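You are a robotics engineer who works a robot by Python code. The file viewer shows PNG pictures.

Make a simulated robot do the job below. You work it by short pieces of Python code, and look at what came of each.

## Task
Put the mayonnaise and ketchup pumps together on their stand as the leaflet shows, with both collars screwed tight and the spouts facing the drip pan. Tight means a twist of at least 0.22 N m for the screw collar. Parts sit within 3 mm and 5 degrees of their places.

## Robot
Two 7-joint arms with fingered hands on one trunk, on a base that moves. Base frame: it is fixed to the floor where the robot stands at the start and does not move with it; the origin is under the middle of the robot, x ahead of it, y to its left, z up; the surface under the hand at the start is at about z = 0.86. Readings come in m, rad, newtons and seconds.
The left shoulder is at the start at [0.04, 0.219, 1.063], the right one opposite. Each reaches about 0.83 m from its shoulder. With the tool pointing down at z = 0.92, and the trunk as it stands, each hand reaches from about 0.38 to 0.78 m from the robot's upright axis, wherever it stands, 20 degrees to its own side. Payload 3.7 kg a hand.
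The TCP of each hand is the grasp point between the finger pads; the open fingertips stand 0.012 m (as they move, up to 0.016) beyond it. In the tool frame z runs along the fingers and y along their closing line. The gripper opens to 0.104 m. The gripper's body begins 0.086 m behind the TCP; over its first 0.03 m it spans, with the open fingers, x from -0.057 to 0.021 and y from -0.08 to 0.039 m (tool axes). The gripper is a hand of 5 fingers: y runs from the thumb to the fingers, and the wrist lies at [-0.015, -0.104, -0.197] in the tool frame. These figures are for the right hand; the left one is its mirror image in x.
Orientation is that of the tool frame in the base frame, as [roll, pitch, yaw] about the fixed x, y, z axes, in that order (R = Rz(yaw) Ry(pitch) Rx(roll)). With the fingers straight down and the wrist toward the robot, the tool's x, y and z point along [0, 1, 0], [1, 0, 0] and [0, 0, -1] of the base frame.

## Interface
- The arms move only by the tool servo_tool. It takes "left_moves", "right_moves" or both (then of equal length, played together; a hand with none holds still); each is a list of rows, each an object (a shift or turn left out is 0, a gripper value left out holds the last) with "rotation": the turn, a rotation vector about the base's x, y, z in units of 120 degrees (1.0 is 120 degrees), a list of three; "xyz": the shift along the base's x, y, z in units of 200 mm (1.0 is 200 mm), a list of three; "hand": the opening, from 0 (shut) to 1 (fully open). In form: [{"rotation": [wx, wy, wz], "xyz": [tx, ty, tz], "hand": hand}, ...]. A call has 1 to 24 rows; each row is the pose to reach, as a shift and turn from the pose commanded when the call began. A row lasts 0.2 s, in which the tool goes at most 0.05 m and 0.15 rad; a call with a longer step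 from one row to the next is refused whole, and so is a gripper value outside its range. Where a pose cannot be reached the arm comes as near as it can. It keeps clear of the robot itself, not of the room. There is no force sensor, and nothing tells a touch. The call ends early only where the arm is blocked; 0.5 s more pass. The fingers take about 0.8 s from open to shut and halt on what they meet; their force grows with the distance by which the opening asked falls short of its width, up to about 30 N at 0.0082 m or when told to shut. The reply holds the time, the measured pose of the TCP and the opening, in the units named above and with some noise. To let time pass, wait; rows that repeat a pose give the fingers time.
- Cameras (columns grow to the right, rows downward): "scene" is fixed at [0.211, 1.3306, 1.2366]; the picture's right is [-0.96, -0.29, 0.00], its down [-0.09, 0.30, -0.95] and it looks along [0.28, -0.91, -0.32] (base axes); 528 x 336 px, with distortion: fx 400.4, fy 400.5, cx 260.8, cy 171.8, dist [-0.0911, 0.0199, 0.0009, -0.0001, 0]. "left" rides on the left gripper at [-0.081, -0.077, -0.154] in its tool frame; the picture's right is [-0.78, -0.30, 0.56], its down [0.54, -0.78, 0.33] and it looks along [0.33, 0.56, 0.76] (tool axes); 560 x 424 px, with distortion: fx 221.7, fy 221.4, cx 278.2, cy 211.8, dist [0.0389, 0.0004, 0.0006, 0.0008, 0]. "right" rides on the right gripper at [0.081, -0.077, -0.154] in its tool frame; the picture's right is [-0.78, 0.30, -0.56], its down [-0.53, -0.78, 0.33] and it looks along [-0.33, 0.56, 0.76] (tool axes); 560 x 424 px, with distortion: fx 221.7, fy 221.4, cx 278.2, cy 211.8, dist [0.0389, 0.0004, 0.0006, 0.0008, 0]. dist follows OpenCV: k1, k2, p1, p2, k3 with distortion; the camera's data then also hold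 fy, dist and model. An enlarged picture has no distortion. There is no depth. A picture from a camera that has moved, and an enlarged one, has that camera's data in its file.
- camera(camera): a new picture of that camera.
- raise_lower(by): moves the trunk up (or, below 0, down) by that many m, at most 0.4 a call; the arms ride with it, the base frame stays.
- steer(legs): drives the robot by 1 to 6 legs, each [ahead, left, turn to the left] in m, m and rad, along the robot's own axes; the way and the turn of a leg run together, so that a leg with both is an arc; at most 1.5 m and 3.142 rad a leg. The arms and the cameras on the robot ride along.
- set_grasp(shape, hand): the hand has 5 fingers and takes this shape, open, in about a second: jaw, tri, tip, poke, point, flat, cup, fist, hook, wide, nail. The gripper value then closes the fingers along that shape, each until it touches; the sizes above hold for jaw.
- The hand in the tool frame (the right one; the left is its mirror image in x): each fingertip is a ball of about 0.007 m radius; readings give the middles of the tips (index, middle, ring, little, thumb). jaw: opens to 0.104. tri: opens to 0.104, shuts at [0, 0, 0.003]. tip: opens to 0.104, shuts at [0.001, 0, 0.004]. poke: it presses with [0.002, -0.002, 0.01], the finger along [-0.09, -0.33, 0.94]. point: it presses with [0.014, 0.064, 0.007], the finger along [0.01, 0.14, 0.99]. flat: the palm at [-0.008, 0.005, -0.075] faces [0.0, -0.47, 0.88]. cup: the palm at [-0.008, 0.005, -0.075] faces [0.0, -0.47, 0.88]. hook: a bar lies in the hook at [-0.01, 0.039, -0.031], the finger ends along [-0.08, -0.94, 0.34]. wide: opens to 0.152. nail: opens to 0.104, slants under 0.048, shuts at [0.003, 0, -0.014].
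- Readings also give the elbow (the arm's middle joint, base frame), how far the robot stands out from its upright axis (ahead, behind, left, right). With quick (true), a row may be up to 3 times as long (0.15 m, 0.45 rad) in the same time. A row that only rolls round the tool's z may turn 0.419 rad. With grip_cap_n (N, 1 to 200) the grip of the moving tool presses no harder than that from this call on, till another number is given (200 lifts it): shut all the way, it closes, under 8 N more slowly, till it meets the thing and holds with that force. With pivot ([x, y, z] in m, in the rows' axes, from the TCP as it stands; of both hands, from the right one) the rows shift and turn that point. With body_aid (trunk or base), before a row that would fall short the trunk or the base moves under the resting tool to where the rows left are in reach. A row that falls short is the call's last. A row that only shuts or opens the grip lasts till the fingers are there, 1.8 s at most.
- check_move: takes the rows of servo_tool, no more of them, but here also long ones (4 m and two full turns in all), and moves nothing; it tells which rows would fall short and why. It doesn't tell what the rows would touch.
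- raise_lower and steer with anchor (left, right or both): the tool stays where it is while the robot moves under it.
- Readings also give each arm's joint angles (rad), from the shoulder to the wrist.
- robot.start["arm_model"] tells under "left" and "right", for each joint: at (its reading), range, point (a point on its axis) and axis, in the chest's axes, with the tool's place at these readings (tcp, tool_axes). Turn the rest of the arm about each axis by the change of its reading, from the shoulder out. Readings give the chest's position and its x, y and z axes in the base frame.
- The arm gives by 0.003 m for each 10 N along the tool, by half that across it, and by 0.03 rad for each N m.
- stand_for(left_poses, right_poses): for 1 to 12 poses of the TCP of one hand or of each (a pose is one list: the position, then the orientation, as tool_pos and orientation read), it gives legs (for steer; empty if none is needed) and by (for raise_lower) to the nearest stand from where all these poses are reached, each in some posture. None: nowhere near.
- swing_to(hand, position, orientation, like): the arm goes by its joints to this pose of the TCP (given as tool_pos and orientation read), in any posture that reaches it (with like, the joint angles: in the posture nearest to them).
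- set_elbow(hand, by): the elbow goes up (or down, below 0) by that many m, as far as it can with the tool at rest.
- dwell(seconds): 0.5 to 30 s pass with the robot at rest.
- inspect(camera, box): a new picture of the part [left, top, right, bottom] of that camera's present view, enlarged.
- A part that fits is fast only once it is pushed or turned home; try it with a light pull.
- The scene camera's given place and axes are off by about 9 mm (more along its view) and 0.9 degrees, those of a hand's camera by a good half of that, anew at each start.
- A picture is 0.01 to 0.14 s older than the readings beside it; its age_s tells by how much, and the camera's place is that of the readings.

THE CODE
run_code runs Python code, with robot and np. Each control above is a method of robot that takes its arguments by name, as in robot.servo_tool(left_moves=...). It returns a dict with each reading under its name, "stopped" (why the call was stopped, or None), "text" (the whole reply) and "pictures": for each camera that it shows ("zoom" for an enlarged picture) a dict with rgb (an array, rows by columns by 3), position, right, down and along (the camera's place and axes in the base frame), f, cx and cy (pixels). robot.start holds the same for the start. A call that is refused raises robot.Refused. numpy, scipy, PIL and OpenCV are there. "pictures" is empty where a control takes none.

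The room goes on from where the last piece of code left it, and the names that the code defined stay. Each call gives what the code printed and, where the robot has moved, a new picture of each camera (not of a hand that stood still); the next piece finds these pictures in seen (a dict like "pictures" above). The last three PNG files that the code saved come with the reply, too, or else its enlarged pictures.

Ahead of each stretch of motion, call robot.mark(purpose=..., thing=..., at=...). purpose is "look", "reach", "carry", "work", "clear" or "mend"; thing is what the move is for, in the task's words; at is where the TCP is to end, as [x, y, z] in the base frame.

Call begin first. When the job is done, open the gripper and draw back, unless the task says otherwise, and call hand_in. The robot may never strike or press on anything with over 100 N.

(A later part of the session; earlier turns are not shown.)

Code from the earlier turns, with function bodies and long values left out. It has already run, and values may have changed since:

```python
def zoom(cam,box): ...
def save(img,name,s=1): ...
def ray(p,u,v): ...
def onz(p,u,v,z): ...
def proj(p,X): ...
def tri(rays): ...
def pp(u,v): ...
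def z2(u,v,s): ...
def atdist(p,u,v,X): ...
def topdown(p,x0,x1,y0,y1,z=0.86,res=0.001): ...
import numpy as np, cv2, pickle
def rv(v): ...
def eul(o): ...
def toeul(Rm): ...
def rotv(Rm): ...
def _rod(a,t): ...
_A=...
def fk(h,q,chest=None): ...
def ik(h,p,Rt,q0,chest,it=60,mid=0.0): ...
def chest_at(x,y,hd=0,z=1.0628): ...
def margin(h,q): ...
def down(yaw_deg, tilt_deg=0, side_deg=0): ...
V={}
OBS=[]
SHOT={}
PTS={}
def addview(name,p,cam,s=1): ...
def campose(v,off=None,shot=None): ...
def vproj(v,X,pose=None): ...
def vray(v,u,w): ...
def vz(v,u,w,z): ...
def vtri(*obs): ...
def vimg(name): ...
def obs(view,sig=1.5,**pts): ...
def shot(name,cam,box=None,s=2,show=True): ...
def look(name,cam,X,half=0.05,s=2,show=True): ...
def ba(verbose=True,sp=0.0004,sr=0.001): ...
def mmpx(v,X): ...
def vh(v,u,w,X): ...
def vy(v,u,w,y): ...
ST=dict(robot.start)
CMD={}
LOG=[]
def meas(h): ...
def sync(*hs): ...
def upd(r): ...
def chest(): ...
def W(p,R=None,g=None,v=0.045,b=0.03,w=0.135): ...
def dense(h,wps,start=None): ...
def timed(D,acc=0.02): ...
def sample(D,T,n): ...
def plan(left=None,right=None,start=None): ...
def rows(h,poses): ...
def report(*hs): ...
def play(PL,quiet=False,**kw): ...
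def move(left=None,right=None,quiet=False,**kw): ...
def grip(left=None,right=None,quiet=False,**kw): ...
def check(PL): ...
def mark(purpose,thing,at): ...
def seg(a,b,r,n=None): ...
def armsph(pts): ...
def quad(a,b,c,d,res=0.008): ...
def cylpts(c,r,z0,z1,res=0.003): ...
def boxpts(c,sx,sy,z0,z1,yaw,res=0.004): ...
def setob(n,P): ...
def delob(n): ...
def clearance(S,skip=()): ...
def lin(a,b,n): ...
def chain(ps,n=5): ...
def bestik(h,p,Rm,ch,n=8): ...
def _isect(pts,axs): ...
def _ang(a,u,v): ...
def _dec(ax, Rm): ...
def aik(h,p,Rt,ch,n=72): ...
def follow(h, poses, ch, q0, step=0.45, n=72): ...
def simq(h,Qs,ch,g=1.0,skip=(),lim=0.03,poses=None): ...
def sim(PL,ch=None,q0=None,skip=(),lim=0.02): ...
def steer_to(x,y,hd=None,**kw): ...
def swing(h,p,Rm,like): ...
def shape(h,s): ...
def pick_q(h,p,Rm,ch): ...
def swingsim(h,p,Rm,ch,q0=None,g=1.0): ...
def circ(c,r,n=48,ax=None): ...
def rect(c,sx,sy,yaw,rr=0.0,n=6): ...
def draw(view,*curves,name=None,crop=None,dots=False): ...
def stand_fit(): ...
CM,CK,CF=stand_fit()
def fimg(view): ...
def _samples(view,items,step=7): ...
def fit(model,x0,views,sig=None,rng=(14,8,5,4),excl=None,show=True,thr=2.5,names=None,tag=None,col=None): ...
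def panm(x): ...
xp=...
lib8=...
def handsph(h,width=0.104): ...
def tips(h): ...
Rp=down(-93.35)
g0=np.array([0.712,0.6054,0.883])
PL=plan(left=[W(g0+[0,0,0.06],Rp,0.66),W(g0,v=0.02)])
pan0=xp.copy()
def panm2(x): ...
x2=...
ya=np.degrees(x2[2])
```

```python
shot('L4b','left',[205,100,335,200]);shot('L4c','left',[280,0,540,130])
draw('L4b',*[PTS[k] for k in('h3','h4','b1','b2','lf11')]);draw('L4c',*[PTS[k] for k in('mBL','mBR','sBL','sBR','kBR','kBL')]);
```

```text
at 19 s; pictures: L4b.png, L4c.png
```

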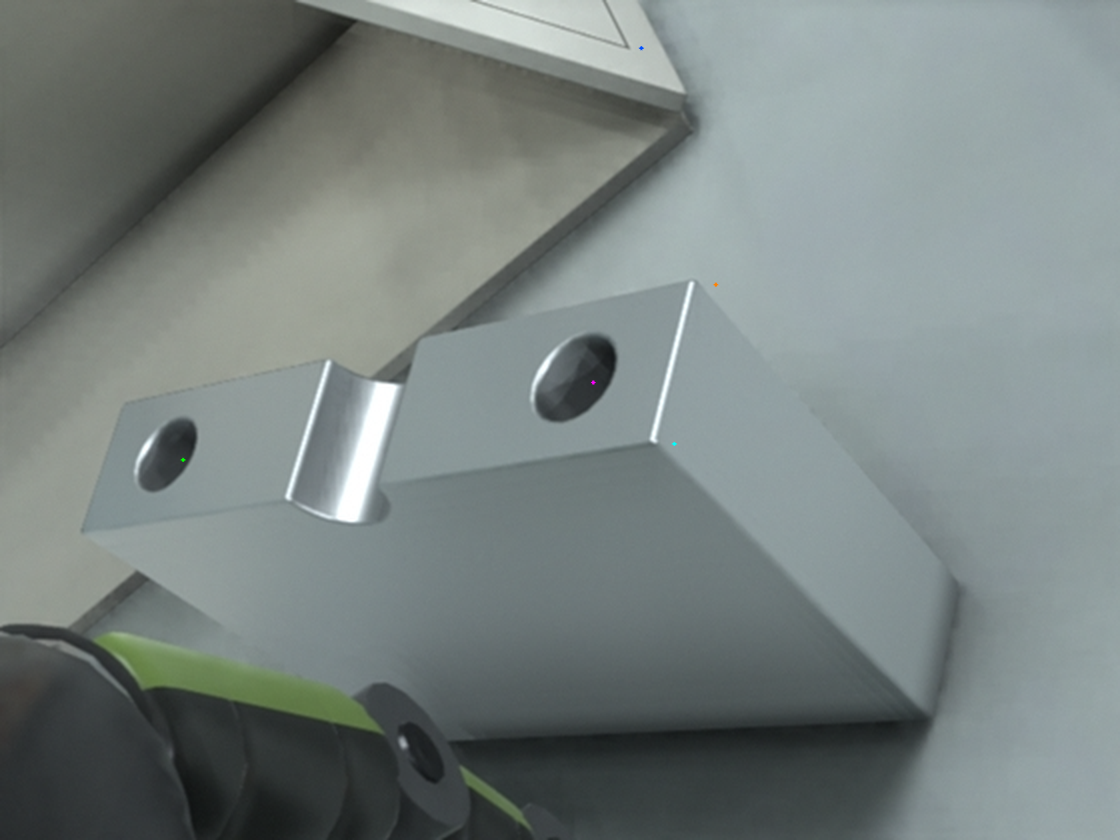

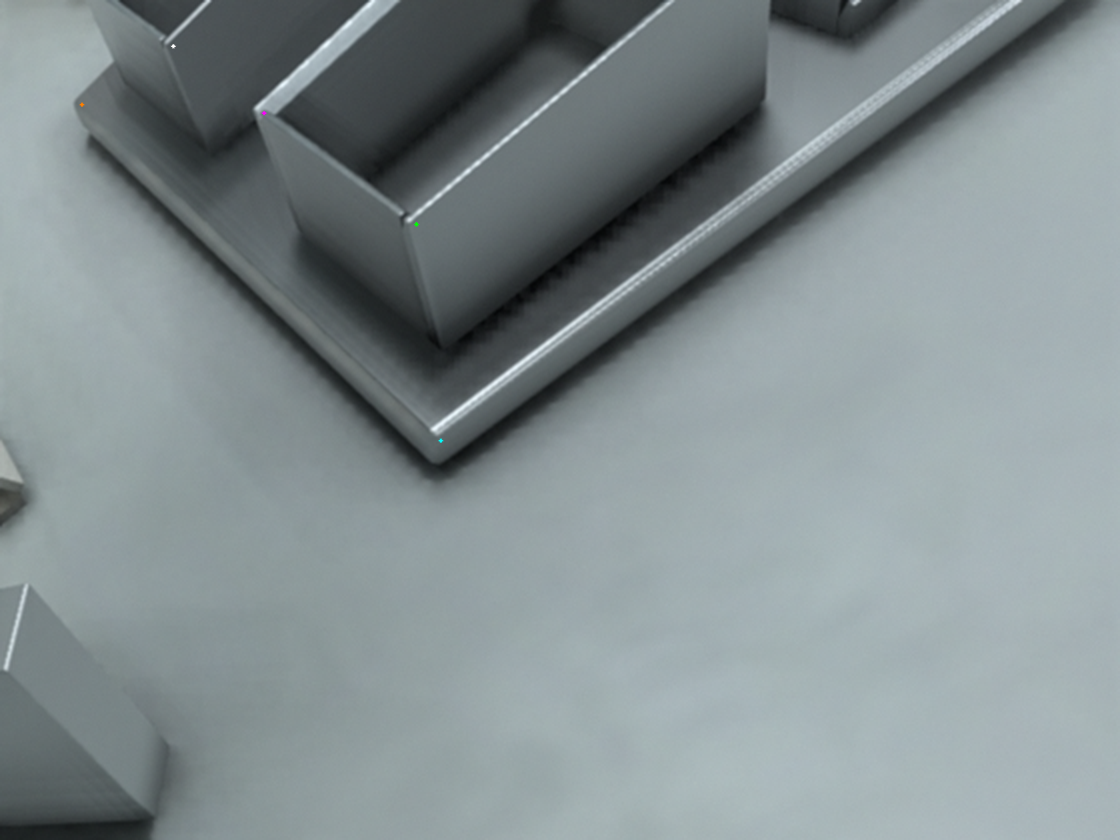

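```python
obs('L4b',h3=(166,454),h4=(574,377),b1=(653,441),b2=(695,280),lf11=(629,47))
obs('L4c',mBL=(406,222),mBR=(256,110),kBL=(164,44),sBL=(433,436),sBR=(75,103))
ba()
T=tips('left')
shot('S4t','scene',[110,180,170,222])
def sph(view,c,r):
    o,_=campose(V[view]);d=np.array(c)-o;d/=np.linalg.norm(d);a=np.cross(d,[0.3,0.2,1]);a/=np.linalg.norm(a)
    return circ(c,r,ax=np.stack([a,np.cross(d,a),d],1))
draw('L4',*[sph('L4',T[i],0.007) for i in (0,1,4)],panm2(x2)[0][1][:24]);draw('S4t',*[sph('S4t',T[i],0.007) for i in (0,1,4)]);
```

```text
scene [ 9.3  3.3  5.2 10.1 -2.4 -0.9] +- [1.4 2.6 1.7 0.9 1.3 1.1]
left [-0.  -5.   0.4 -2.8  3.5 -4.4] +- [1.5 1.  2.1 1.2 1.1 1.2]
right [  2.1   1.9   2.8 -11.5   0.9   4.5] +- [1.6 1.2 2.2 1.5 1.7 1.4]
  outlier cL fFR [-2.  -4.2]
  outlier R1a faTL [ 4.5 -1.2]
  outlier R2a mBL [-6.6 -1.3]
  outlier R2c kFR [ 1.1 -5.8]
rms px 1.6554209781088631 n 256 shot noise [0.35 0.19 0.2  0.62 0.55 0.6 ]
left tips tool [[-0.0077, 0.0411, 0.0037], [0.008, 0.0419, 0.004], [0.0006, -0.0416, 0.0023]]
at 19 s; pictures: L4.png, S4t.png
```

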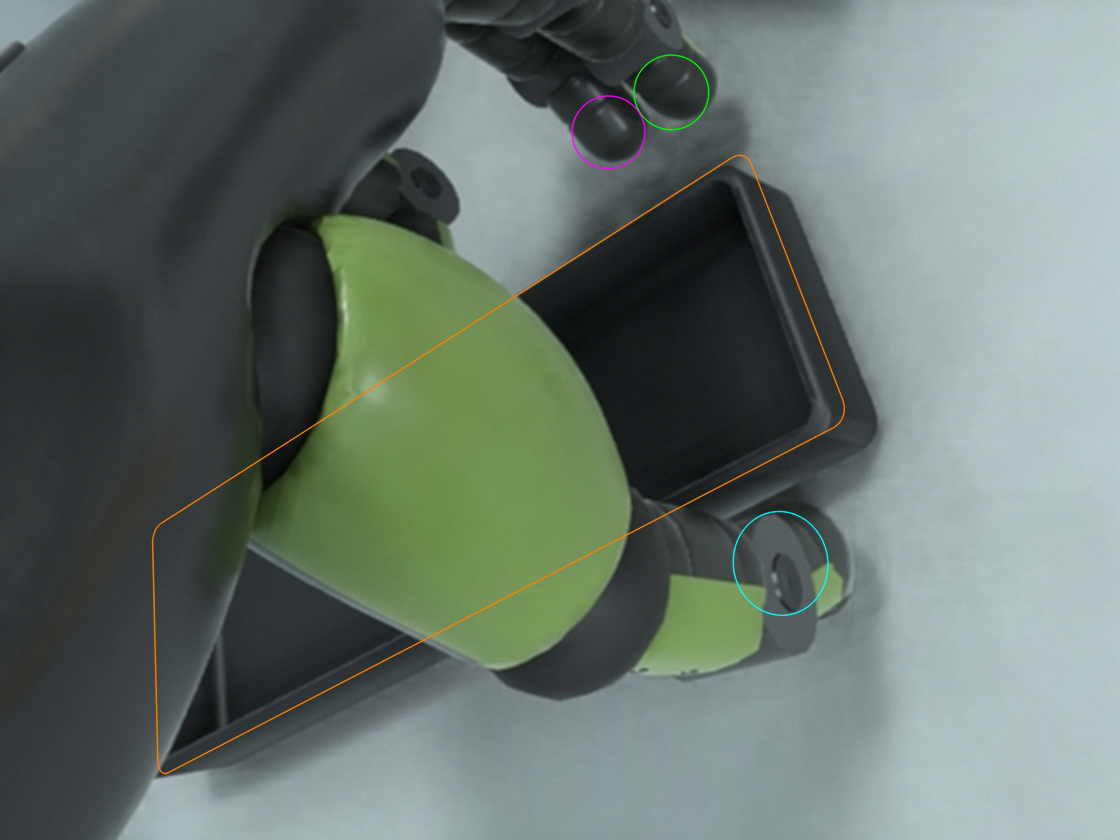

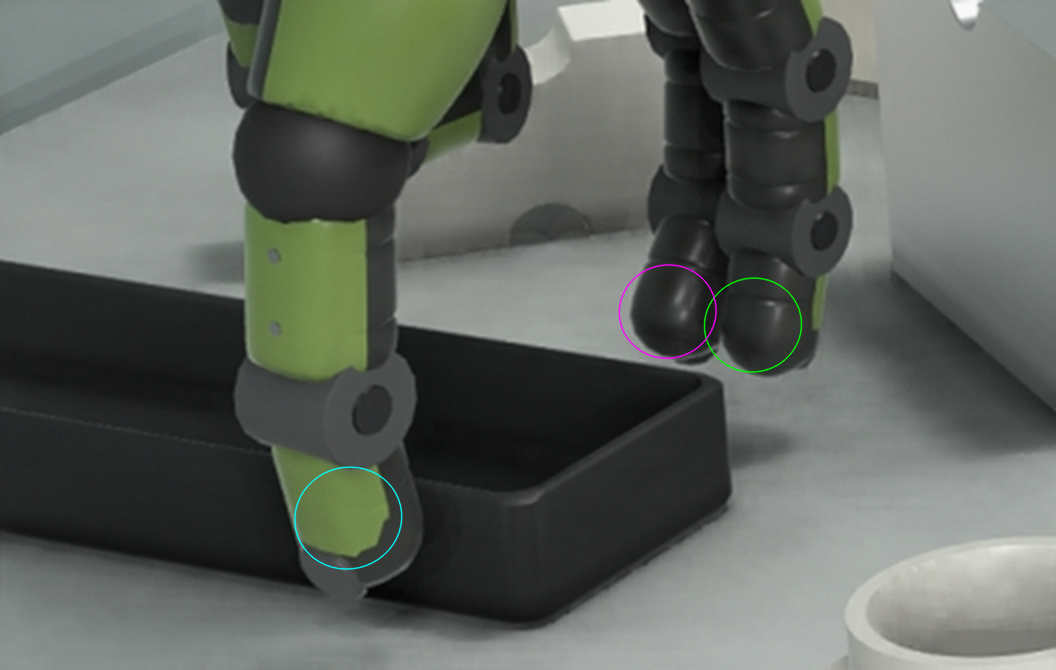

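```python
def panm3(x): return panm(np.r_[x[0],x[1],x[3],x[2],pan0[4:]])
x3=fit(panm3,[0.782,0.6035,pan0[3],0.879],['S4','L4'],sig=[.01,.01,.05,.003],rng=(20,12,8,5),excl={'S4':[(455,250,570,520),(670,300,800,385)],'L4':[(0,0,525,540),(250,480,770,660),(0,500,165,840),(440,560,800,720)]},tag='pan');print(np.degrees(x3[2]))
ya=np.degrees(x3[2]);ax=np.array([np.cos(x3[2]),np.sin(x3[2]),0])
Rg=down(ya-90,0,17);g1=np.r_[x3[:2],0.8775]-0.005*ax
Rpl=down(-3.36,0,17);pl=np.r_[CF[:2],0.8865]
PL=plan(left=[W(g1+[-0.01,0,0.006],Rg,v=0.025),W(g1,v=0.01),W(g1+[-0.01,0,0.08],b=0.04),W([0.60,0.53,0.975],down(-50,0,17),b=0.08),W(pl+[0,0,0.06],Rpl),W(pl)])
sim(PL);check(PL)
```

```text
pan [ 0.782   0.6045 -0.0606  0.8805] sd [0.0001 0.0001 0.0008 0.0001] n [137, 141] inl 0.81
-3.474282796114782
left 21 rows margin 0.25 q [ 1.53 -0.14 -2.02  1.97  0.93 -1.75  2.05] {}
  arm-arm 0.142 at 18
21 rows: every row is in reach
at 19 s; pictures: scene, pan.png
```

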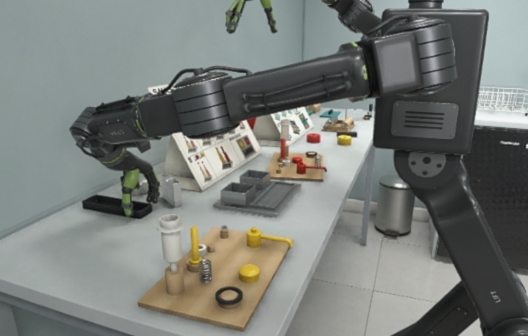

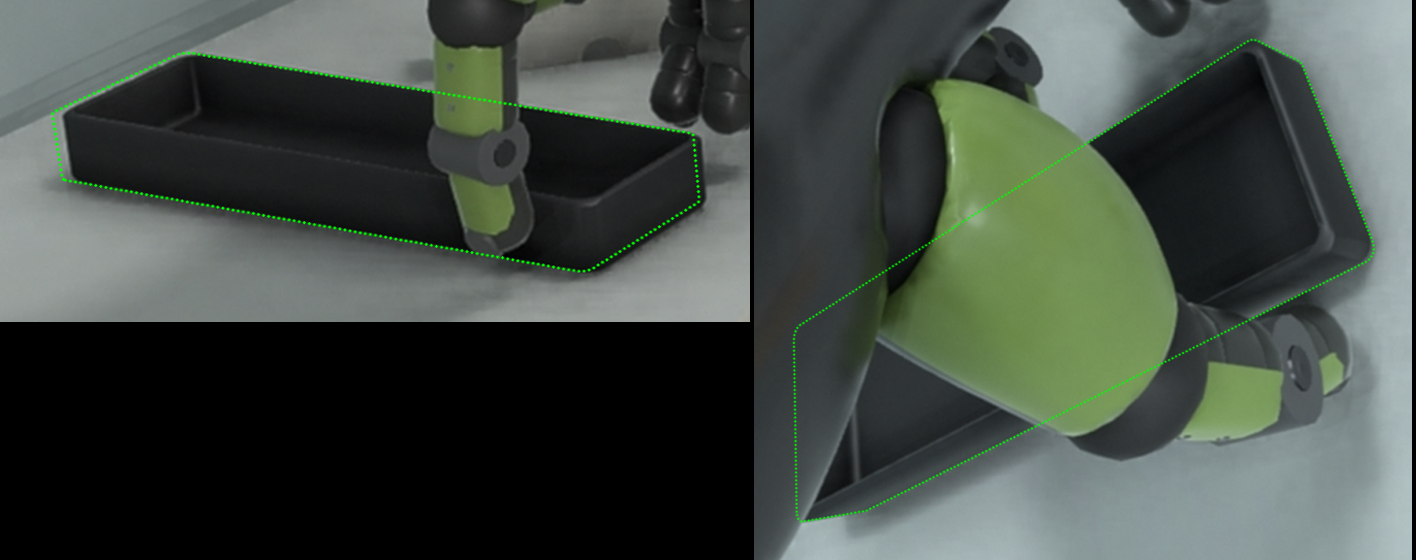

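```python
for l in LOG[-4:]: print(l['time'],l['right_tool_pos'],l['right_orientation'],l['left_tool_pos'],l['robot x, y, heading'],l['chest position'])
print({k[:5]+str(i):np.round(v*1000,1) for i,(k,v) in enumerate(SHOT.items())})
print(vproj('S4',[PTS['h3'],PTS['h4']]))
g1=np.r_[0.7805,0.6043,0.8775]-0.005*ax
mark('mend','drip pan',g1)
move(left=[W(g1+[-0.01,0,0.005],Rg,v=0.025),W(g1,v=0.01)])
print(tips('left'))
shot('S5','scene',[70,160,190,236]);shot('L5','left',[160,150,420,370])
```

```text
11.8 [0.56, 0.2507, 1.2704] [-3.14, 0.003, 2.184] [0.4806, 0.945, 1.3247] [0.1191, 0.4637, 0.007] [0.1198, 0.4695, 1.2135]
16.2 [0.5604, 0.2481, 1.2699] [-3.14, 0.001, 2.184] [0.6911, 0.6151, 1.0701] [0.1191, 0.4637, 0.007] [0.1214, 0.4676, 1.2112]
17.1 [0.5605, 0.248, 1.2698] [-3.14, 0.001, 2.184] [0.6912, 0.6151, 1.0701] [0.1191, 0.4637, 0.007] [0.1215, 0.4675, 1.2112]
19.2 [0.5604, 0.2478, 1.2698] [-3.14, 0.001, 2.184] [0.7123, 0.6055, 0.8837] [0.1191, 0.4637, 0.007] [0.1221, 0.4682, 1.2147]
{'left[0': array([-0.6, -0.3, -0. ,  0.2, -0.9, -0.3]), 'right1': array([ 0.1, -0.2, -0.1,  0.5,  0. ,  1.1]), 'left[2': array([ 0. ,  0.3, -0.1, -0.9, -0.3,  0.5]), 'right3': array([-0.1,  0. , -0.1, -0.4, -0.3, -0.5]), 'left[4': array([ 0.1, -0.2, -0.3,  1.2,  1. , -1. ]), 'right5': array([ 0. ,  0.2,  0.2, -0.4,  0.3, -0.3]), 'left[6': array([-0.2, -0. ,  0.3, -0.5, -0.2,  0.3]), 'left[7': array([ 0.8,  0.1,  0.1, -0.1,  0.6,  0.2])}
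[[847.4017 136.9677]
 [925.8402 194.082 ]]
left p [0.7745 0.603  0.8768] err mm [-1.  -1.6 -0.7] mrad [0.9 5.7 1.8] w 0.0681 q [ 1.32  0.32 -1.54  0.59  2.15 -1.03 -1.72] elb [0.455 0.769 1.14 ]
left tips tool [[-0.0077, 0.0411, 0.0037], [0.008, 0.0419, 0.004], [0.0006, -0.0416, 0.0023]]
[[0.7658 0.5623 0.871 ]
 [0.7808 0.5607 0.8752]
 [0.7838 0.6098 0.9368]
 [0.7919 0.6096 0.9471]
 [0.7782 0.6445 0.8748]]
at 21 s; pictures: scene, left, S5.png, L5.png
```

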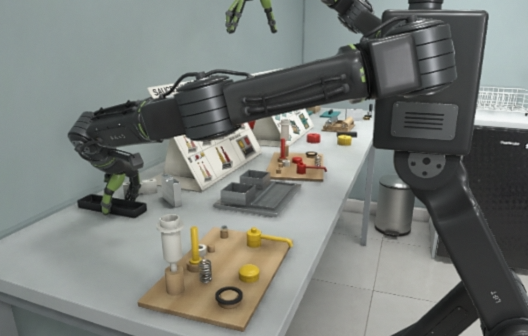

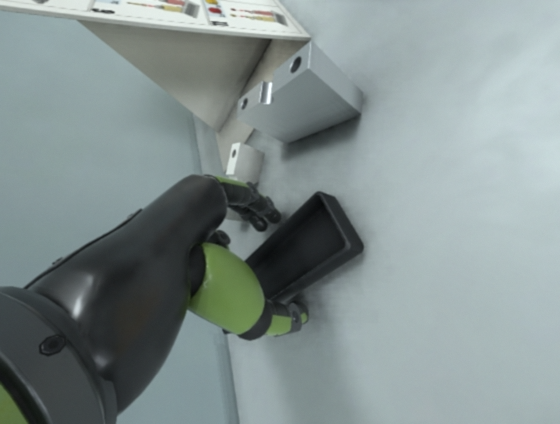

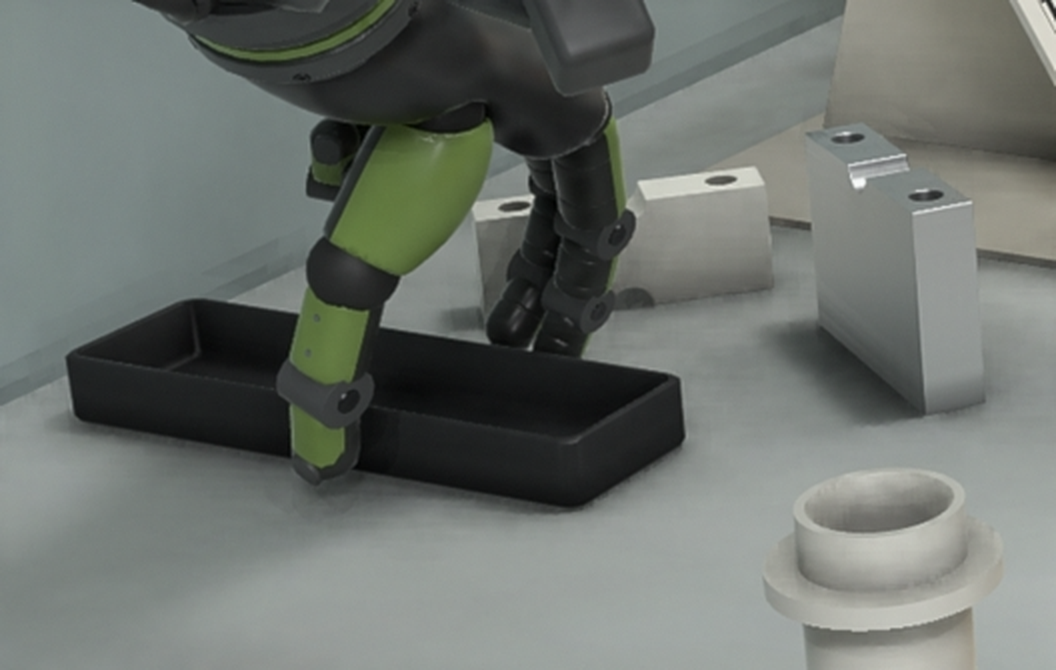

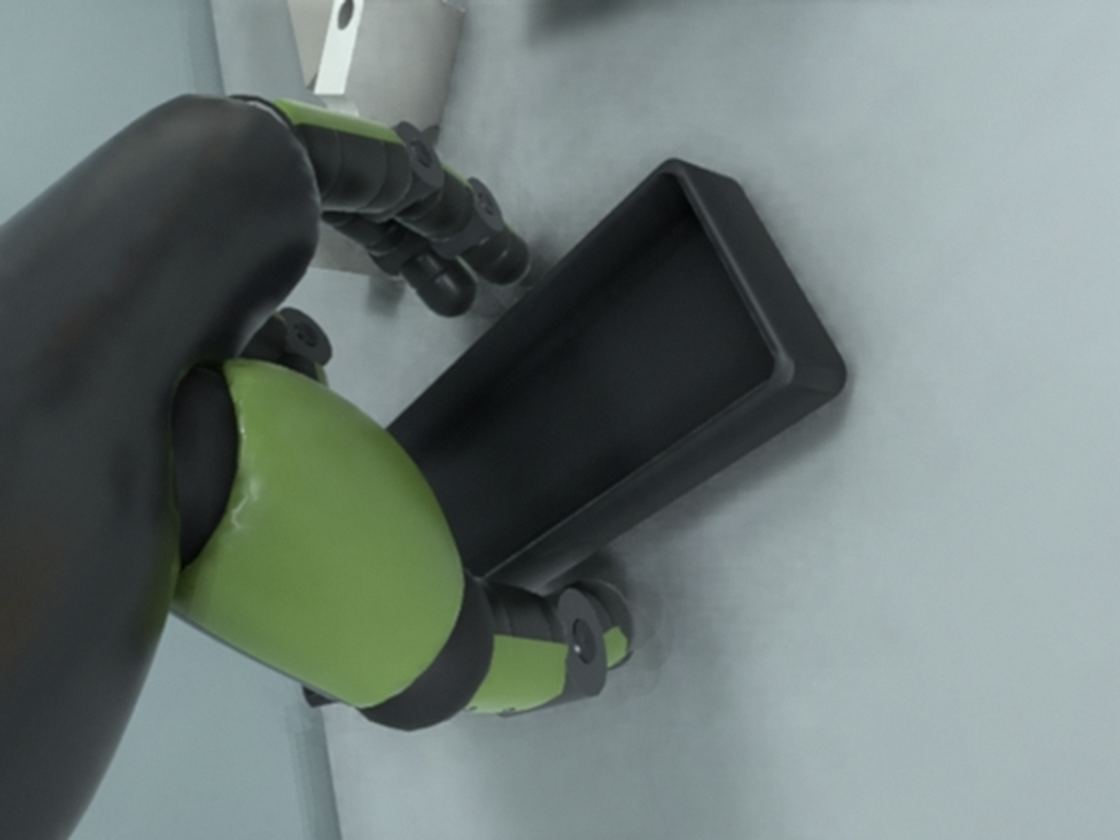

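```python
ex={'S5':[(270,250,385,500),(480,270,620,365)],'L5':[(0,0,392,840),(380,420,660,760)]}
for vs in (['S5'],['L5'],['S5','L5']):
    x4=fit(panm2,[0.794,0.6035,pan0[3]],vs,sig=[.01,.01,.05],rng=(20,12,8,5),excl=ex,tag='pan');print(np.degrees(x4[2]))
print(V['S5']['shot'],robot.camera(camera='scene')['pictures']['scene']['age_s'],robot.camera(camera='left')['pictures']['left']['age_s'])
```

```text
pan [ 0.7949  0.603  -0.0638] sd [0.0002 0.0001 0.0021] n [148] inl 0.93
-3.6579300944062374
pan [ 0.7931  0.604  -0.0586] sd [0.0001 0.0001 0.0018] n [129] inl 0.95
-3.355872700355548
pan [ 0.7931  0.6038 -0.0612] sd [0.0001 0.0001 0.0016] n [147, 129] inl 0.65
-3.509256734281129
scene[0.211, 1.3306, 1.2366, 0.2778, -0.9072, -0.3158, -0.9562, -0.2928, 0.0] 0.102 0.091
at 21 s; pictures: pan.png
```

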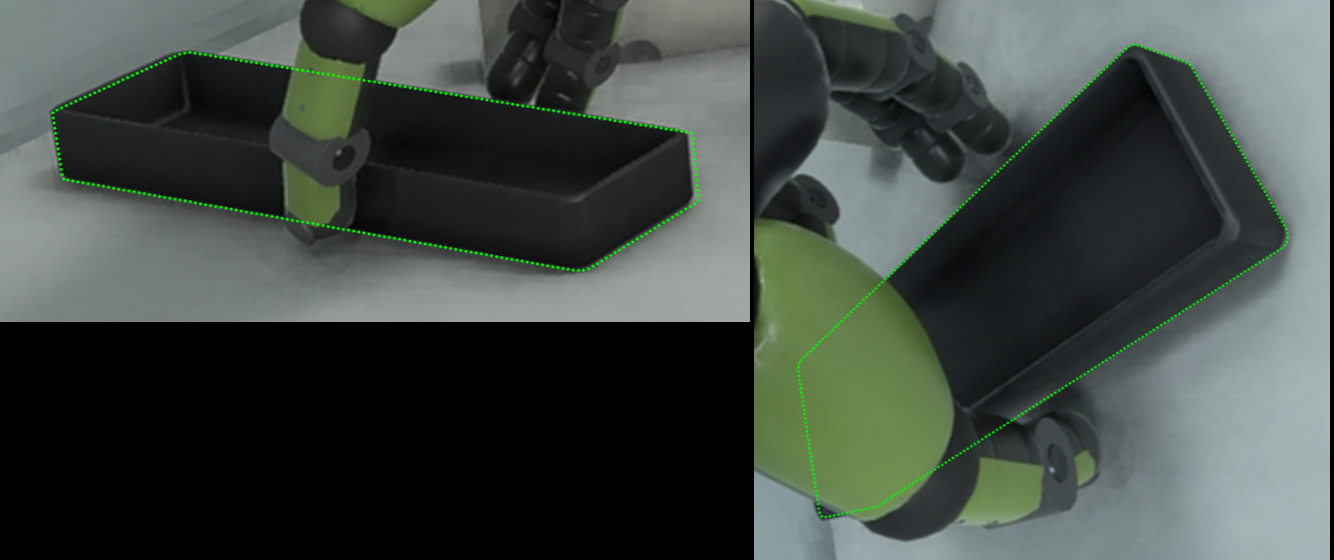

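```python
Rg=down(-93.4,0,20);g1=np.array([0.7935,0.6045,0.8785])
PL=plan(left=[W(g1,Rg,0.58,v=0.015)]);check(PL)
mark('mend','drip pan',g1)
play(PL)
grip(left=0.0,grip_cap_n=15)
print(tips('left'))
shot('S6','scene',[70,160,190,236]);shot('L6','left',[160,150,420,370])
```

```text
2 rows: every row is in reach
left p [0.7937 0.6049 0.8792] err mm [0.2 0.4 0.7] mrad [ 4.3 -1.2 -0.1] w 0.0598 q [ 1.31  0.26 -1.5   0.46  2.15 -1.03 -1.82] elb [0.461 0.752 1.137]
left p [0.7938 0.6047 0.8794] err mm [0.3 0.2 0.9] mrad [ 3.3 -1.1 -0.4] w 0.0456 q [ 1.32  0.26 -1.5   0.46  2.16 -1.03 -1.82] elb [0.457 0.75  1.137]
left tips tool [[-0.0086, 0.0293, 0.0042], [0.0084, 0.0295, 0.0037], [-0.0003, -0.0301, 0.0037]]
[[0.7854 0.5759 0.8724]
 [0.8012 0.5747 0.8787]
 [0.7977 0.6116 0.9415]
 [0.8065 0.6121 0.9509]
 [0.7966 0.6347 0.8759]]
at 24 s; pictures: scene, left, S6.png, L6.png
```

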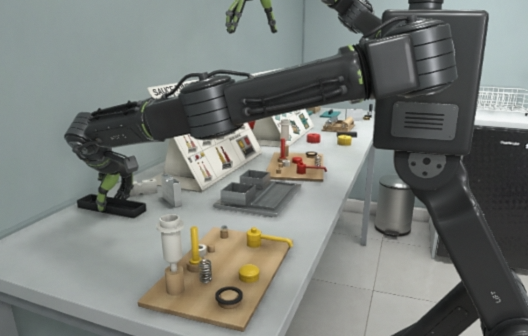

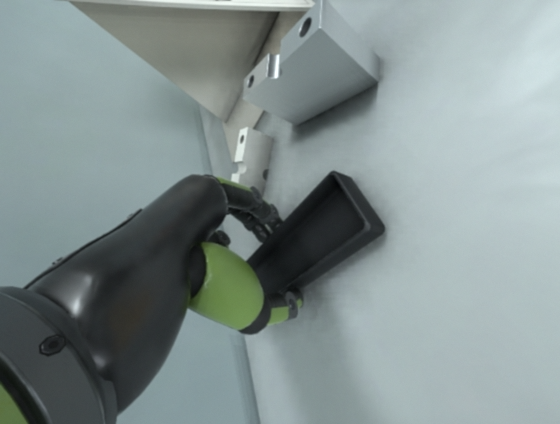

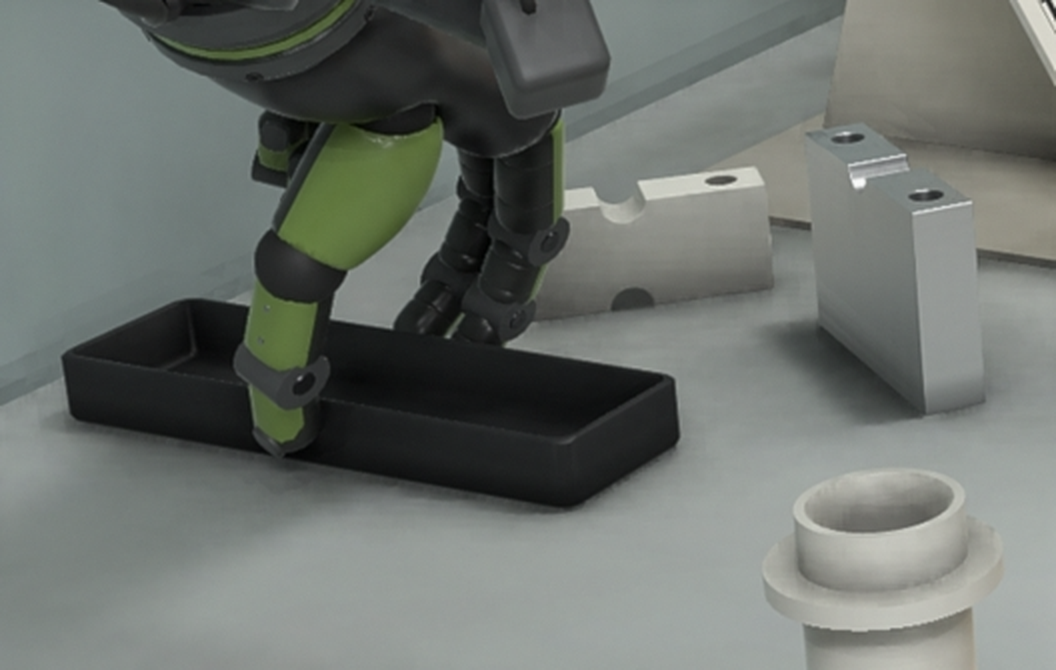

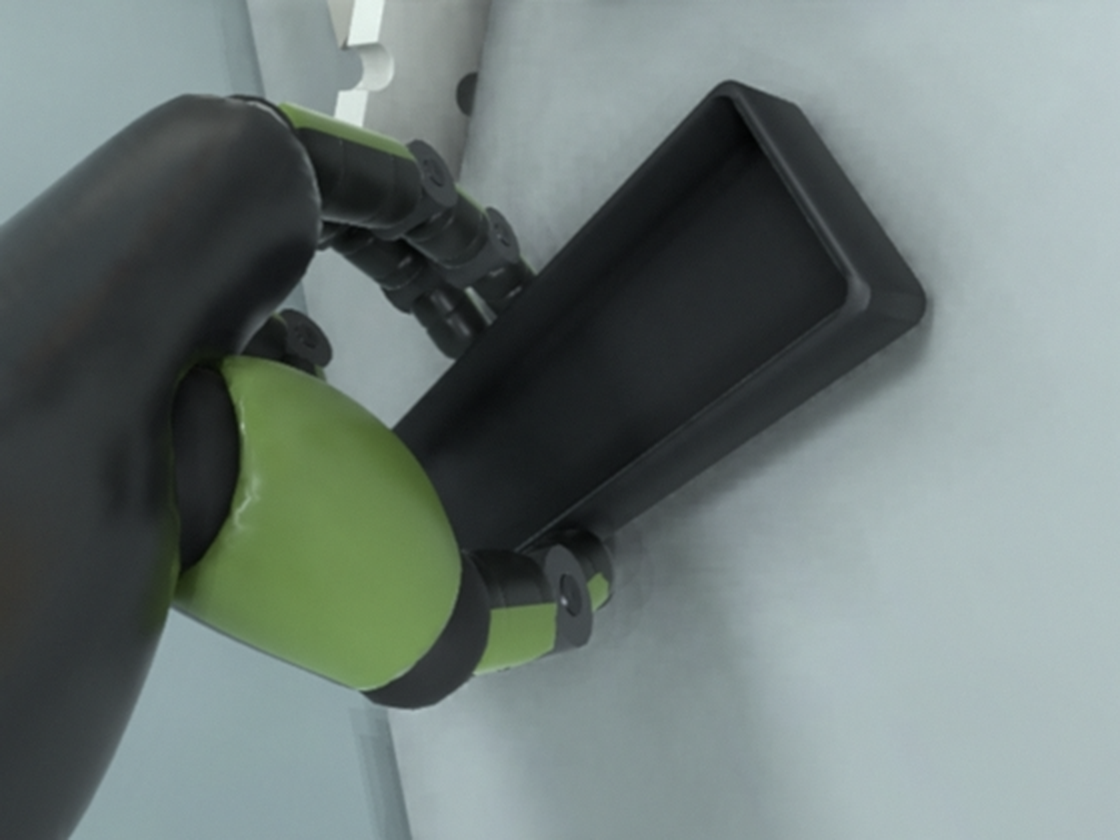

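```python
ex={'S6':[(225,250,345,470),(390,270,540,355)],'L6':[(0,0,400,840),(380,420,630,760),(410,260,545,370)]}
x5=fit(panm2,[0.7945,0.6035,pan0[3]],['S6','L6'],sig=[.01,.01,.05],rng=(14,8,5),excl=ex,tag='pan',show=False);print(np.degrees(x5[2]))
def held(h,c,Ro=np.eye(3)):
    p,Rm=meas(h);return Rm.T@(np.array(c)-p),Rm.T@Ro
def tool_for(H,c,Ro=np.eye(3)):
    Rt=Ro@H[1].T;return np.array(c)-Rt@H[0],Rt
rz=lambda d: rv([0,0,np.radians(d)])
Hp=held('left',[x5[0],x5[1],0.8798],rv([0,0,x5[2]]));print(Hp[0])
setob('mcup',boxpts(CM,0.064,0.064,0.87,0.901,-3.36));setob('kcup',boxpts(CK,0.064,0.064,0.87,0.901,-3.36))
ph,Rh=tool_for(Hp,[CF[0],CF[1],0.8798+0.009+0.018],rz(86.64))
p0,R0=CMD['left']
PL=plan(left=[W(p0+[-0.02,0,0.085],v=0.035,b=0.04),W([0.60,0.535,0.985],down(-48,0,20),b=0.09),W(ph+[0,0,0.05],Rh,b=0.03),W(ph,v=0.02)])
sim(PL);check(PL)
mark('carry','drip pan',ph-[0,0,0.017])
play(PL)
look('S7','scene',CF,0.11);shot('L7','left',[160,130,440,370])
```

```text
pan [ 0.7949  0.6046 -0.065 ] sd [0.0001 0.0001 0.0016] n [146, 147] inl 0.47
-3.72204999496449
[0.0012 0.     0.    ]
left 18 rows margin 0.21 q [ 1.61 -0.19 -2.    1.96  1.04 -1.76  2.04] {}
  arm-arm 0.132 at 15
18 rows: every row is in reach
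left p [0.4446 0.4252 0.9057] err mm [ 0.4  0.3 -0.7] mrad [-1.8  2.9 -1.1] w 0.0438 q [ 1.34 -0.09 -1.82  1.96  0.79 -2.01  1.84] elb [0.463 0.64  1.138]
at 28 s; pictures: scene, left, S7.png, L7.png
```

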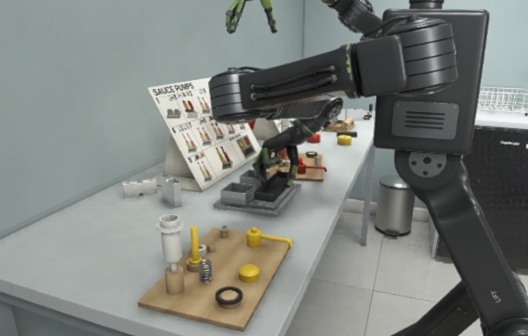

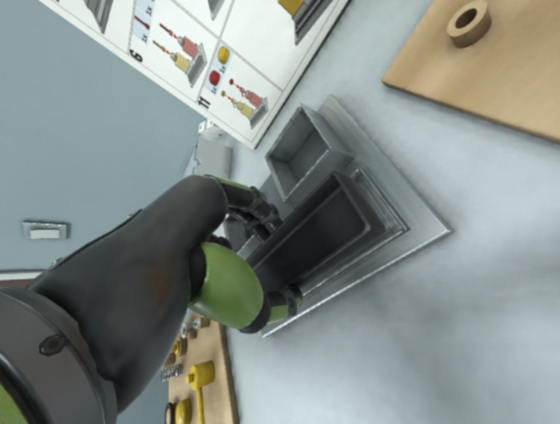

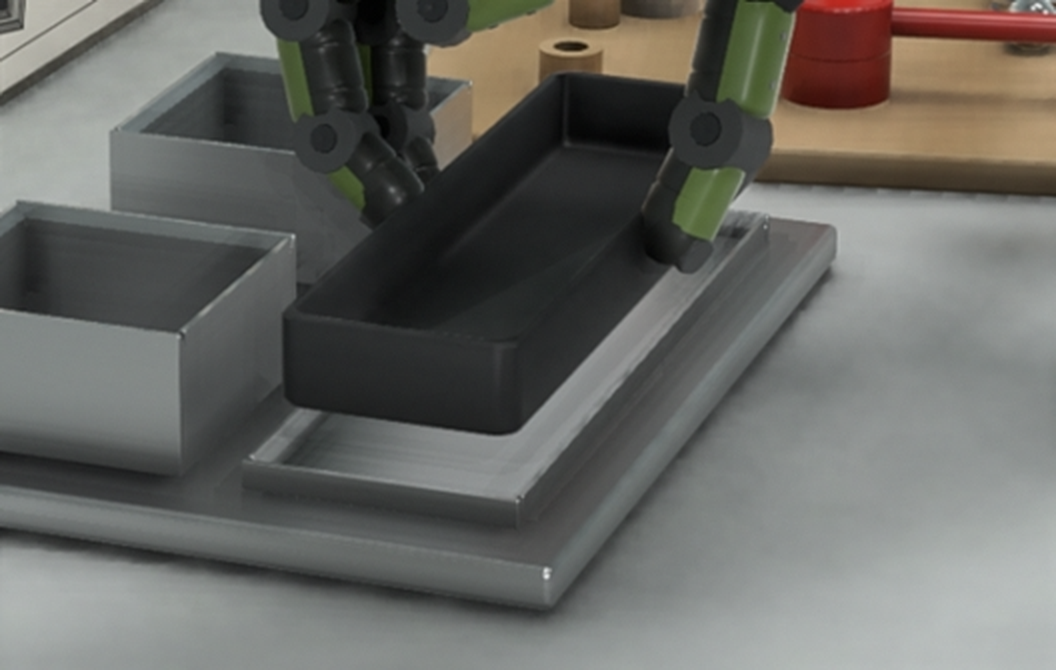

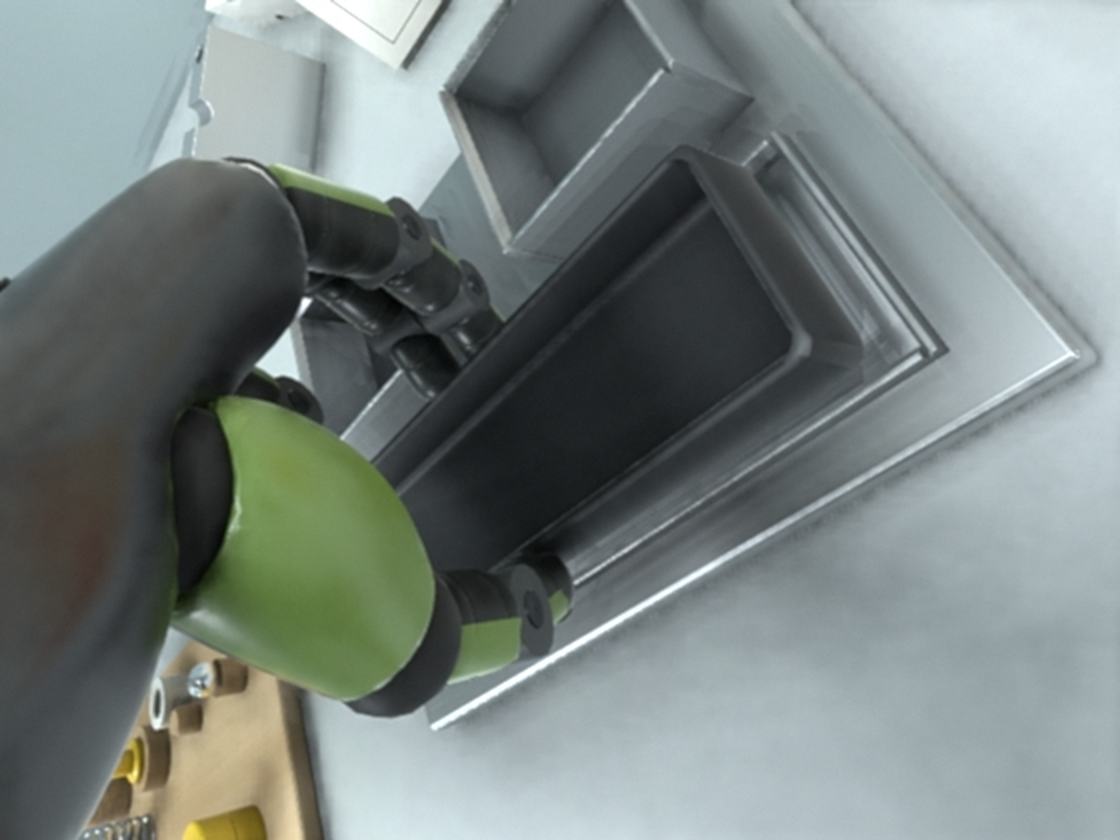

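```python
obs('L7',2.5,kBR=(441,93),kFR=(670,68),kFL=(506,253),fFR=(937,349),sFR=(1080,353),sFL=(435,728))
shot('L7b','left',[380,0,560,136],show=False)
ba(verbose=True);CM,CK,CF=stand_fit()
def pan6(x):
    Rm=rv([x[3],x[4],0])@rz(86.64+np.degrees(x[5]));B=np.vstack([rect([0,0,0],0.1692,0.0495,0,0.003),rect([0,0,-0.0183],0.1692,0.0495,0,0.003)])
    return [('hull',B@Rm.T+x[:3])]
p,Rm=meas('left');c=p+Rm@Hp[0];print(c,tips('left'))
x6=fit(pan6,np.r_[c,0,0,0],['S7','L7'],sig=[.003,.003,.003,.03,.03,.02],rng=(10,7,5,4),excl={'S7':[(640,0,790,280),(350,150,440,235)],'L7':[(0,0,385,840),(380,480,590,760),(410,300,510,410)]},tag='pan',thr=1.5)
print('off',(x6[:3]-CF)*1000,np.degrees(x6[3:]))
```

```text
scene [ 9.1  5.3  5.3 10.1 -2.1 -0.8] +- [1.4 1.8 1.5 0.9 1.3 1.1]
left [ 0.7 -4.3  1.8 -2.4  3.7 -3.8] +- [1.2 0.7 1.3 1.2 1.  1.2]
right [  1.1   2.7   4.  -11.7   1.    4.7] +- [1.3 1.  1.5 1.4 1.7 1.3]
  outlier cL fFR [-1.2 -4.5]
  outlier R1a faTL [ 4.6 -1.2]
  outlier R2a mBL [-6.5 -1.3]
  outlier R2c kFR [ 0.9 -6.1]
  outlier L7 kBR [ 120.7 -181.6]
rms px 13.57402044215628 n 262 shot noise [0.37 0.18 0.21 0.62 0.48 0.67]
mayo cup [0.5219 0.4775 0.8994] ket cup [0.5153 0.3657 0.8995] frame [0.4445 0.4256 0.8747] yaw -3.375703447377592 dist 0.11195823169843634
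left tips tool [[-0.0088, 0.0289, 0.0042], [0.008, 0.0289, 0.0039], [0.0, -0.0299, 0.0033]]
[0.4447 0.4263 0.9061] [[0.473  0.4168 0.8986]
 [0.4739 0.4325 0.9046]
 [0.4398 0.427  0.9752]
 [0.4384 0.4368 0.9849]
 [0.4148 0.428  0.9028]]
pan [ 0.4426  0.4269  0.9053  0.0021  0.0119 -0.0054] sd [0.0001 0.0001 0.0001 0.0016 0.005  0.0017] n [126, 132] inl 0.79
off [-1.9139  1.3501 30.6387] [ 0.1214  0.6828 -0.3109]
at 28 s; pictures: pan.png
```

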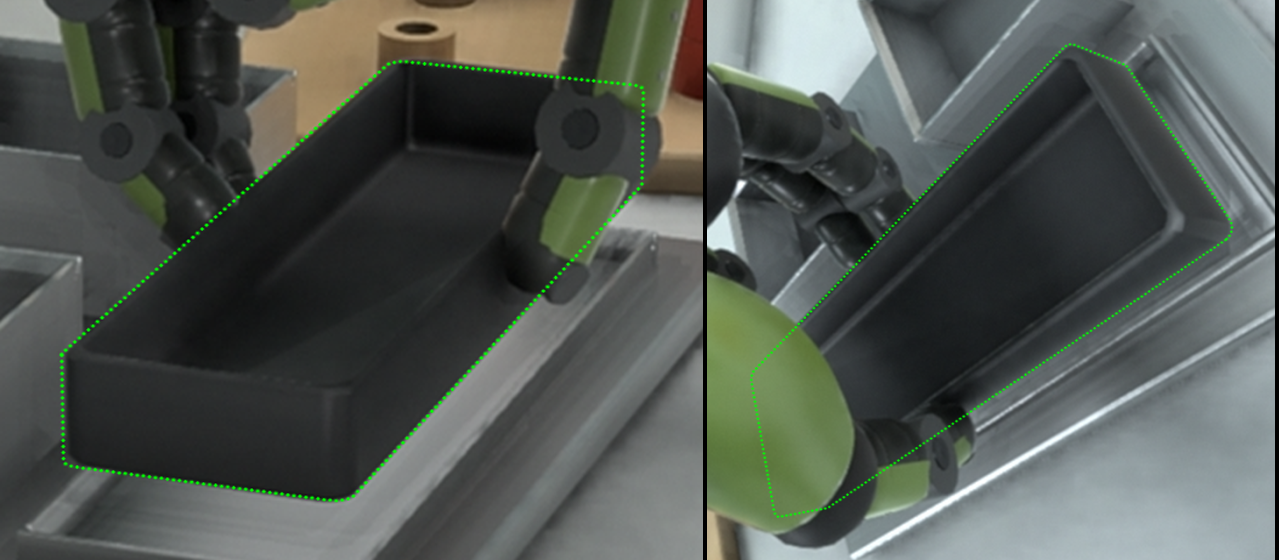

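```python
OBS[:]=[o for o in OBS if not(o[0]=='L7' and o[1]=='kBR')];obs('L7',2.5,kBL=(441,93))
ba(verbose=False);CM,CK,CF=stand_fit()
p0,R0=CMD['left'];d=np.array([0.0019,-0.0007,0]);R1=rv([0,-0.008,0.005])@R0
PL=plan(left=[W(p0+d+[0,0,-0.006],R1,v=0.008,b=0.003),W(p0+d+[0,0,-0.0168],v=0.005)]);check(PL)
mark('carry','drip pan',PL['left'][-1][0])
play(PL)
look('S8','scene',CF,0.11);shot('L8','left',[160,130,440,370])
```

```text
mayo cup [0.5219 0.4774 0.8987] ket cup [0.5153 0.3656 0.8987] frame [0.4445 0.4255 0.874 ] yaw -3.371873517849492 dist 0.11201714678600978
4 rows: every row is in reach
left p [0.4448 0.4242 0.8899] err mm [-1.3  0.   0.3] mrad [ 3.6  0.1 -0.9] w 0.0432 q [ 1.28 -0.08 -1.83  1.93  0.72 -2.01  1.81] elb [0.457 0.643 1.118]
at 30 s; pictures: scene, left, S8.png, L8.png
```

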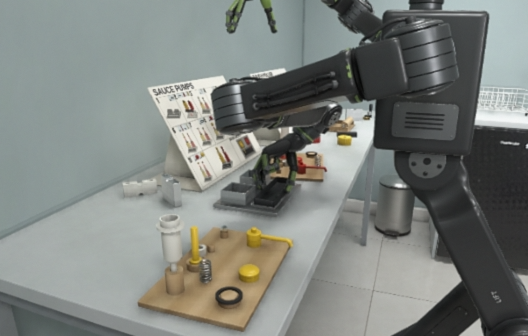

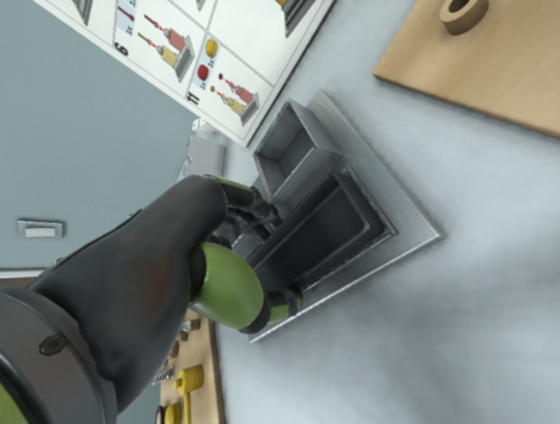

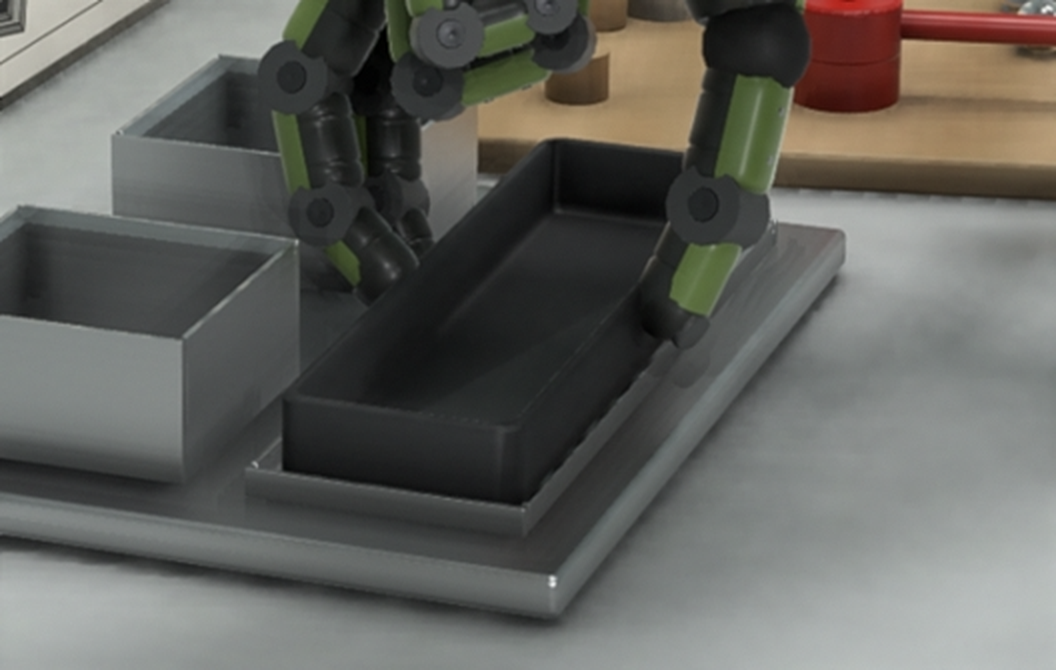

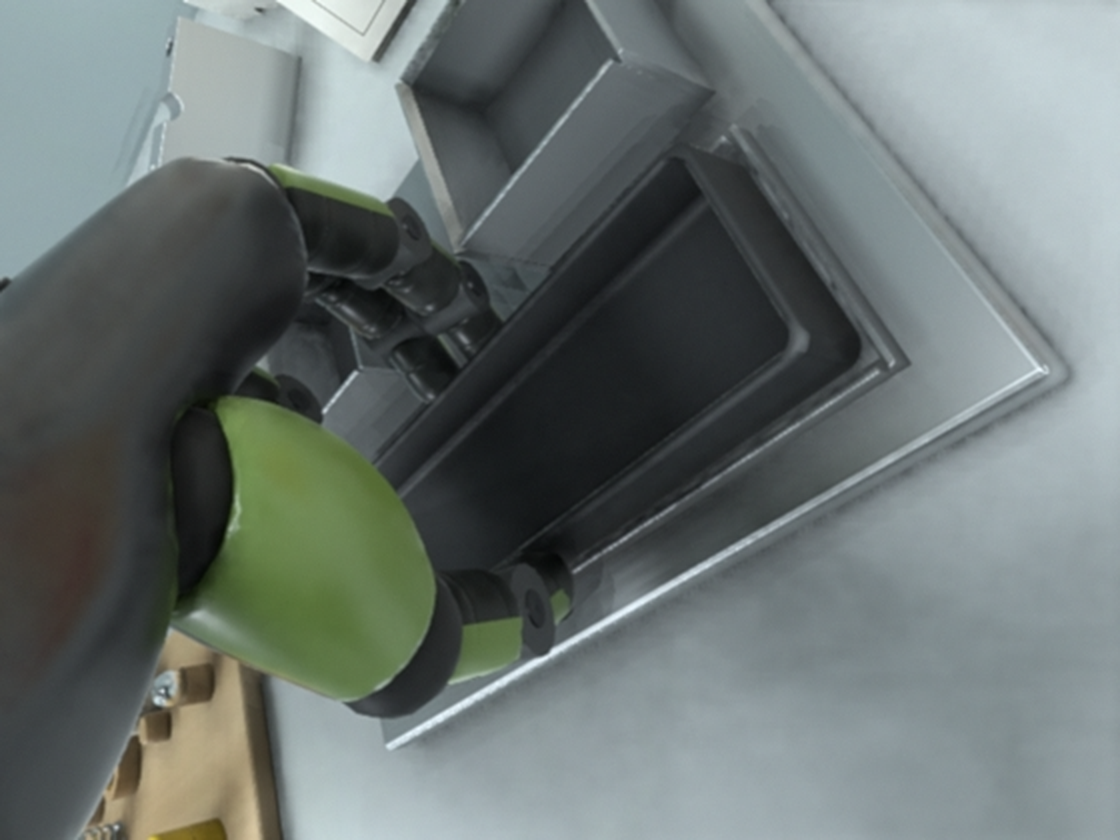

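```python
ZT=0.860
def body(c,z0,yaw,w,hb,rr=0.005):
    return np.vstack([rect([c[0],c[1],z0+dz],w-2*i,w-2*i,yaw,max(rr-i,0.001)) for dz,i in((0,0.003),(0.001,0.001),(0.004,0),(hb-0.004,0),(hb-0.001,0.001),(hb,0.003))])
def botm(x):
    c=x[:2];kb=lambda v,X,u,n: (v!='R2b' or not(u[0]>800 and 420<u[1]<700)) and not(v in('kS',) and X[2]>ZT+x[4]-0.003)
    return [('hull',body(c,ZT,np.degrees(x[2]),x[3],x[4]),{'keep':kb}),('curve',circ([*c,ZT+x[5]],x[6]),{'views':['R2b']}),('curve',circ([*c,ZT+x[5]],x[7]),{'views':['R2b']})]
print(vz('R2b',836,563,0.973),vz('R2b',338,352,ZT),vz('R2b',480,260,ZT),vz('R2b',390,604,ZT))
xm=fit(botm,[0.781,-0.180,np.radians(-20),0.056,0.095,0.113,0.0185,0.0155],['R2b','L1a'],sig=[.01,.01,.2,.003,.01,.01,.003,.003],rng=(30,16,8,5),tag='mayo');print(np.degrees(xm[2]))
shot('kS','scene',[215,90,283,134])
```

```text
[ 0.7876 -0.1873  0.973 ] [ 0.7684 -0.1486  0.86  ] [ 0.8169 -0.1657  0.86  ] [ 0.7494 -0.1979  0.86  ]
mayo [ 0.7825 -0.1803 -0.3494  0.0555  0.1014  0.1202  0.0179  0.0179] sd [0.0001 0.0001 0.0048 0.0001 0.0002 0.0001 0.0001 0.0001] n [322, 55] inl 0.79
-20.01683609929842
at 30 s; pictures: mayo.png, kS.png
```

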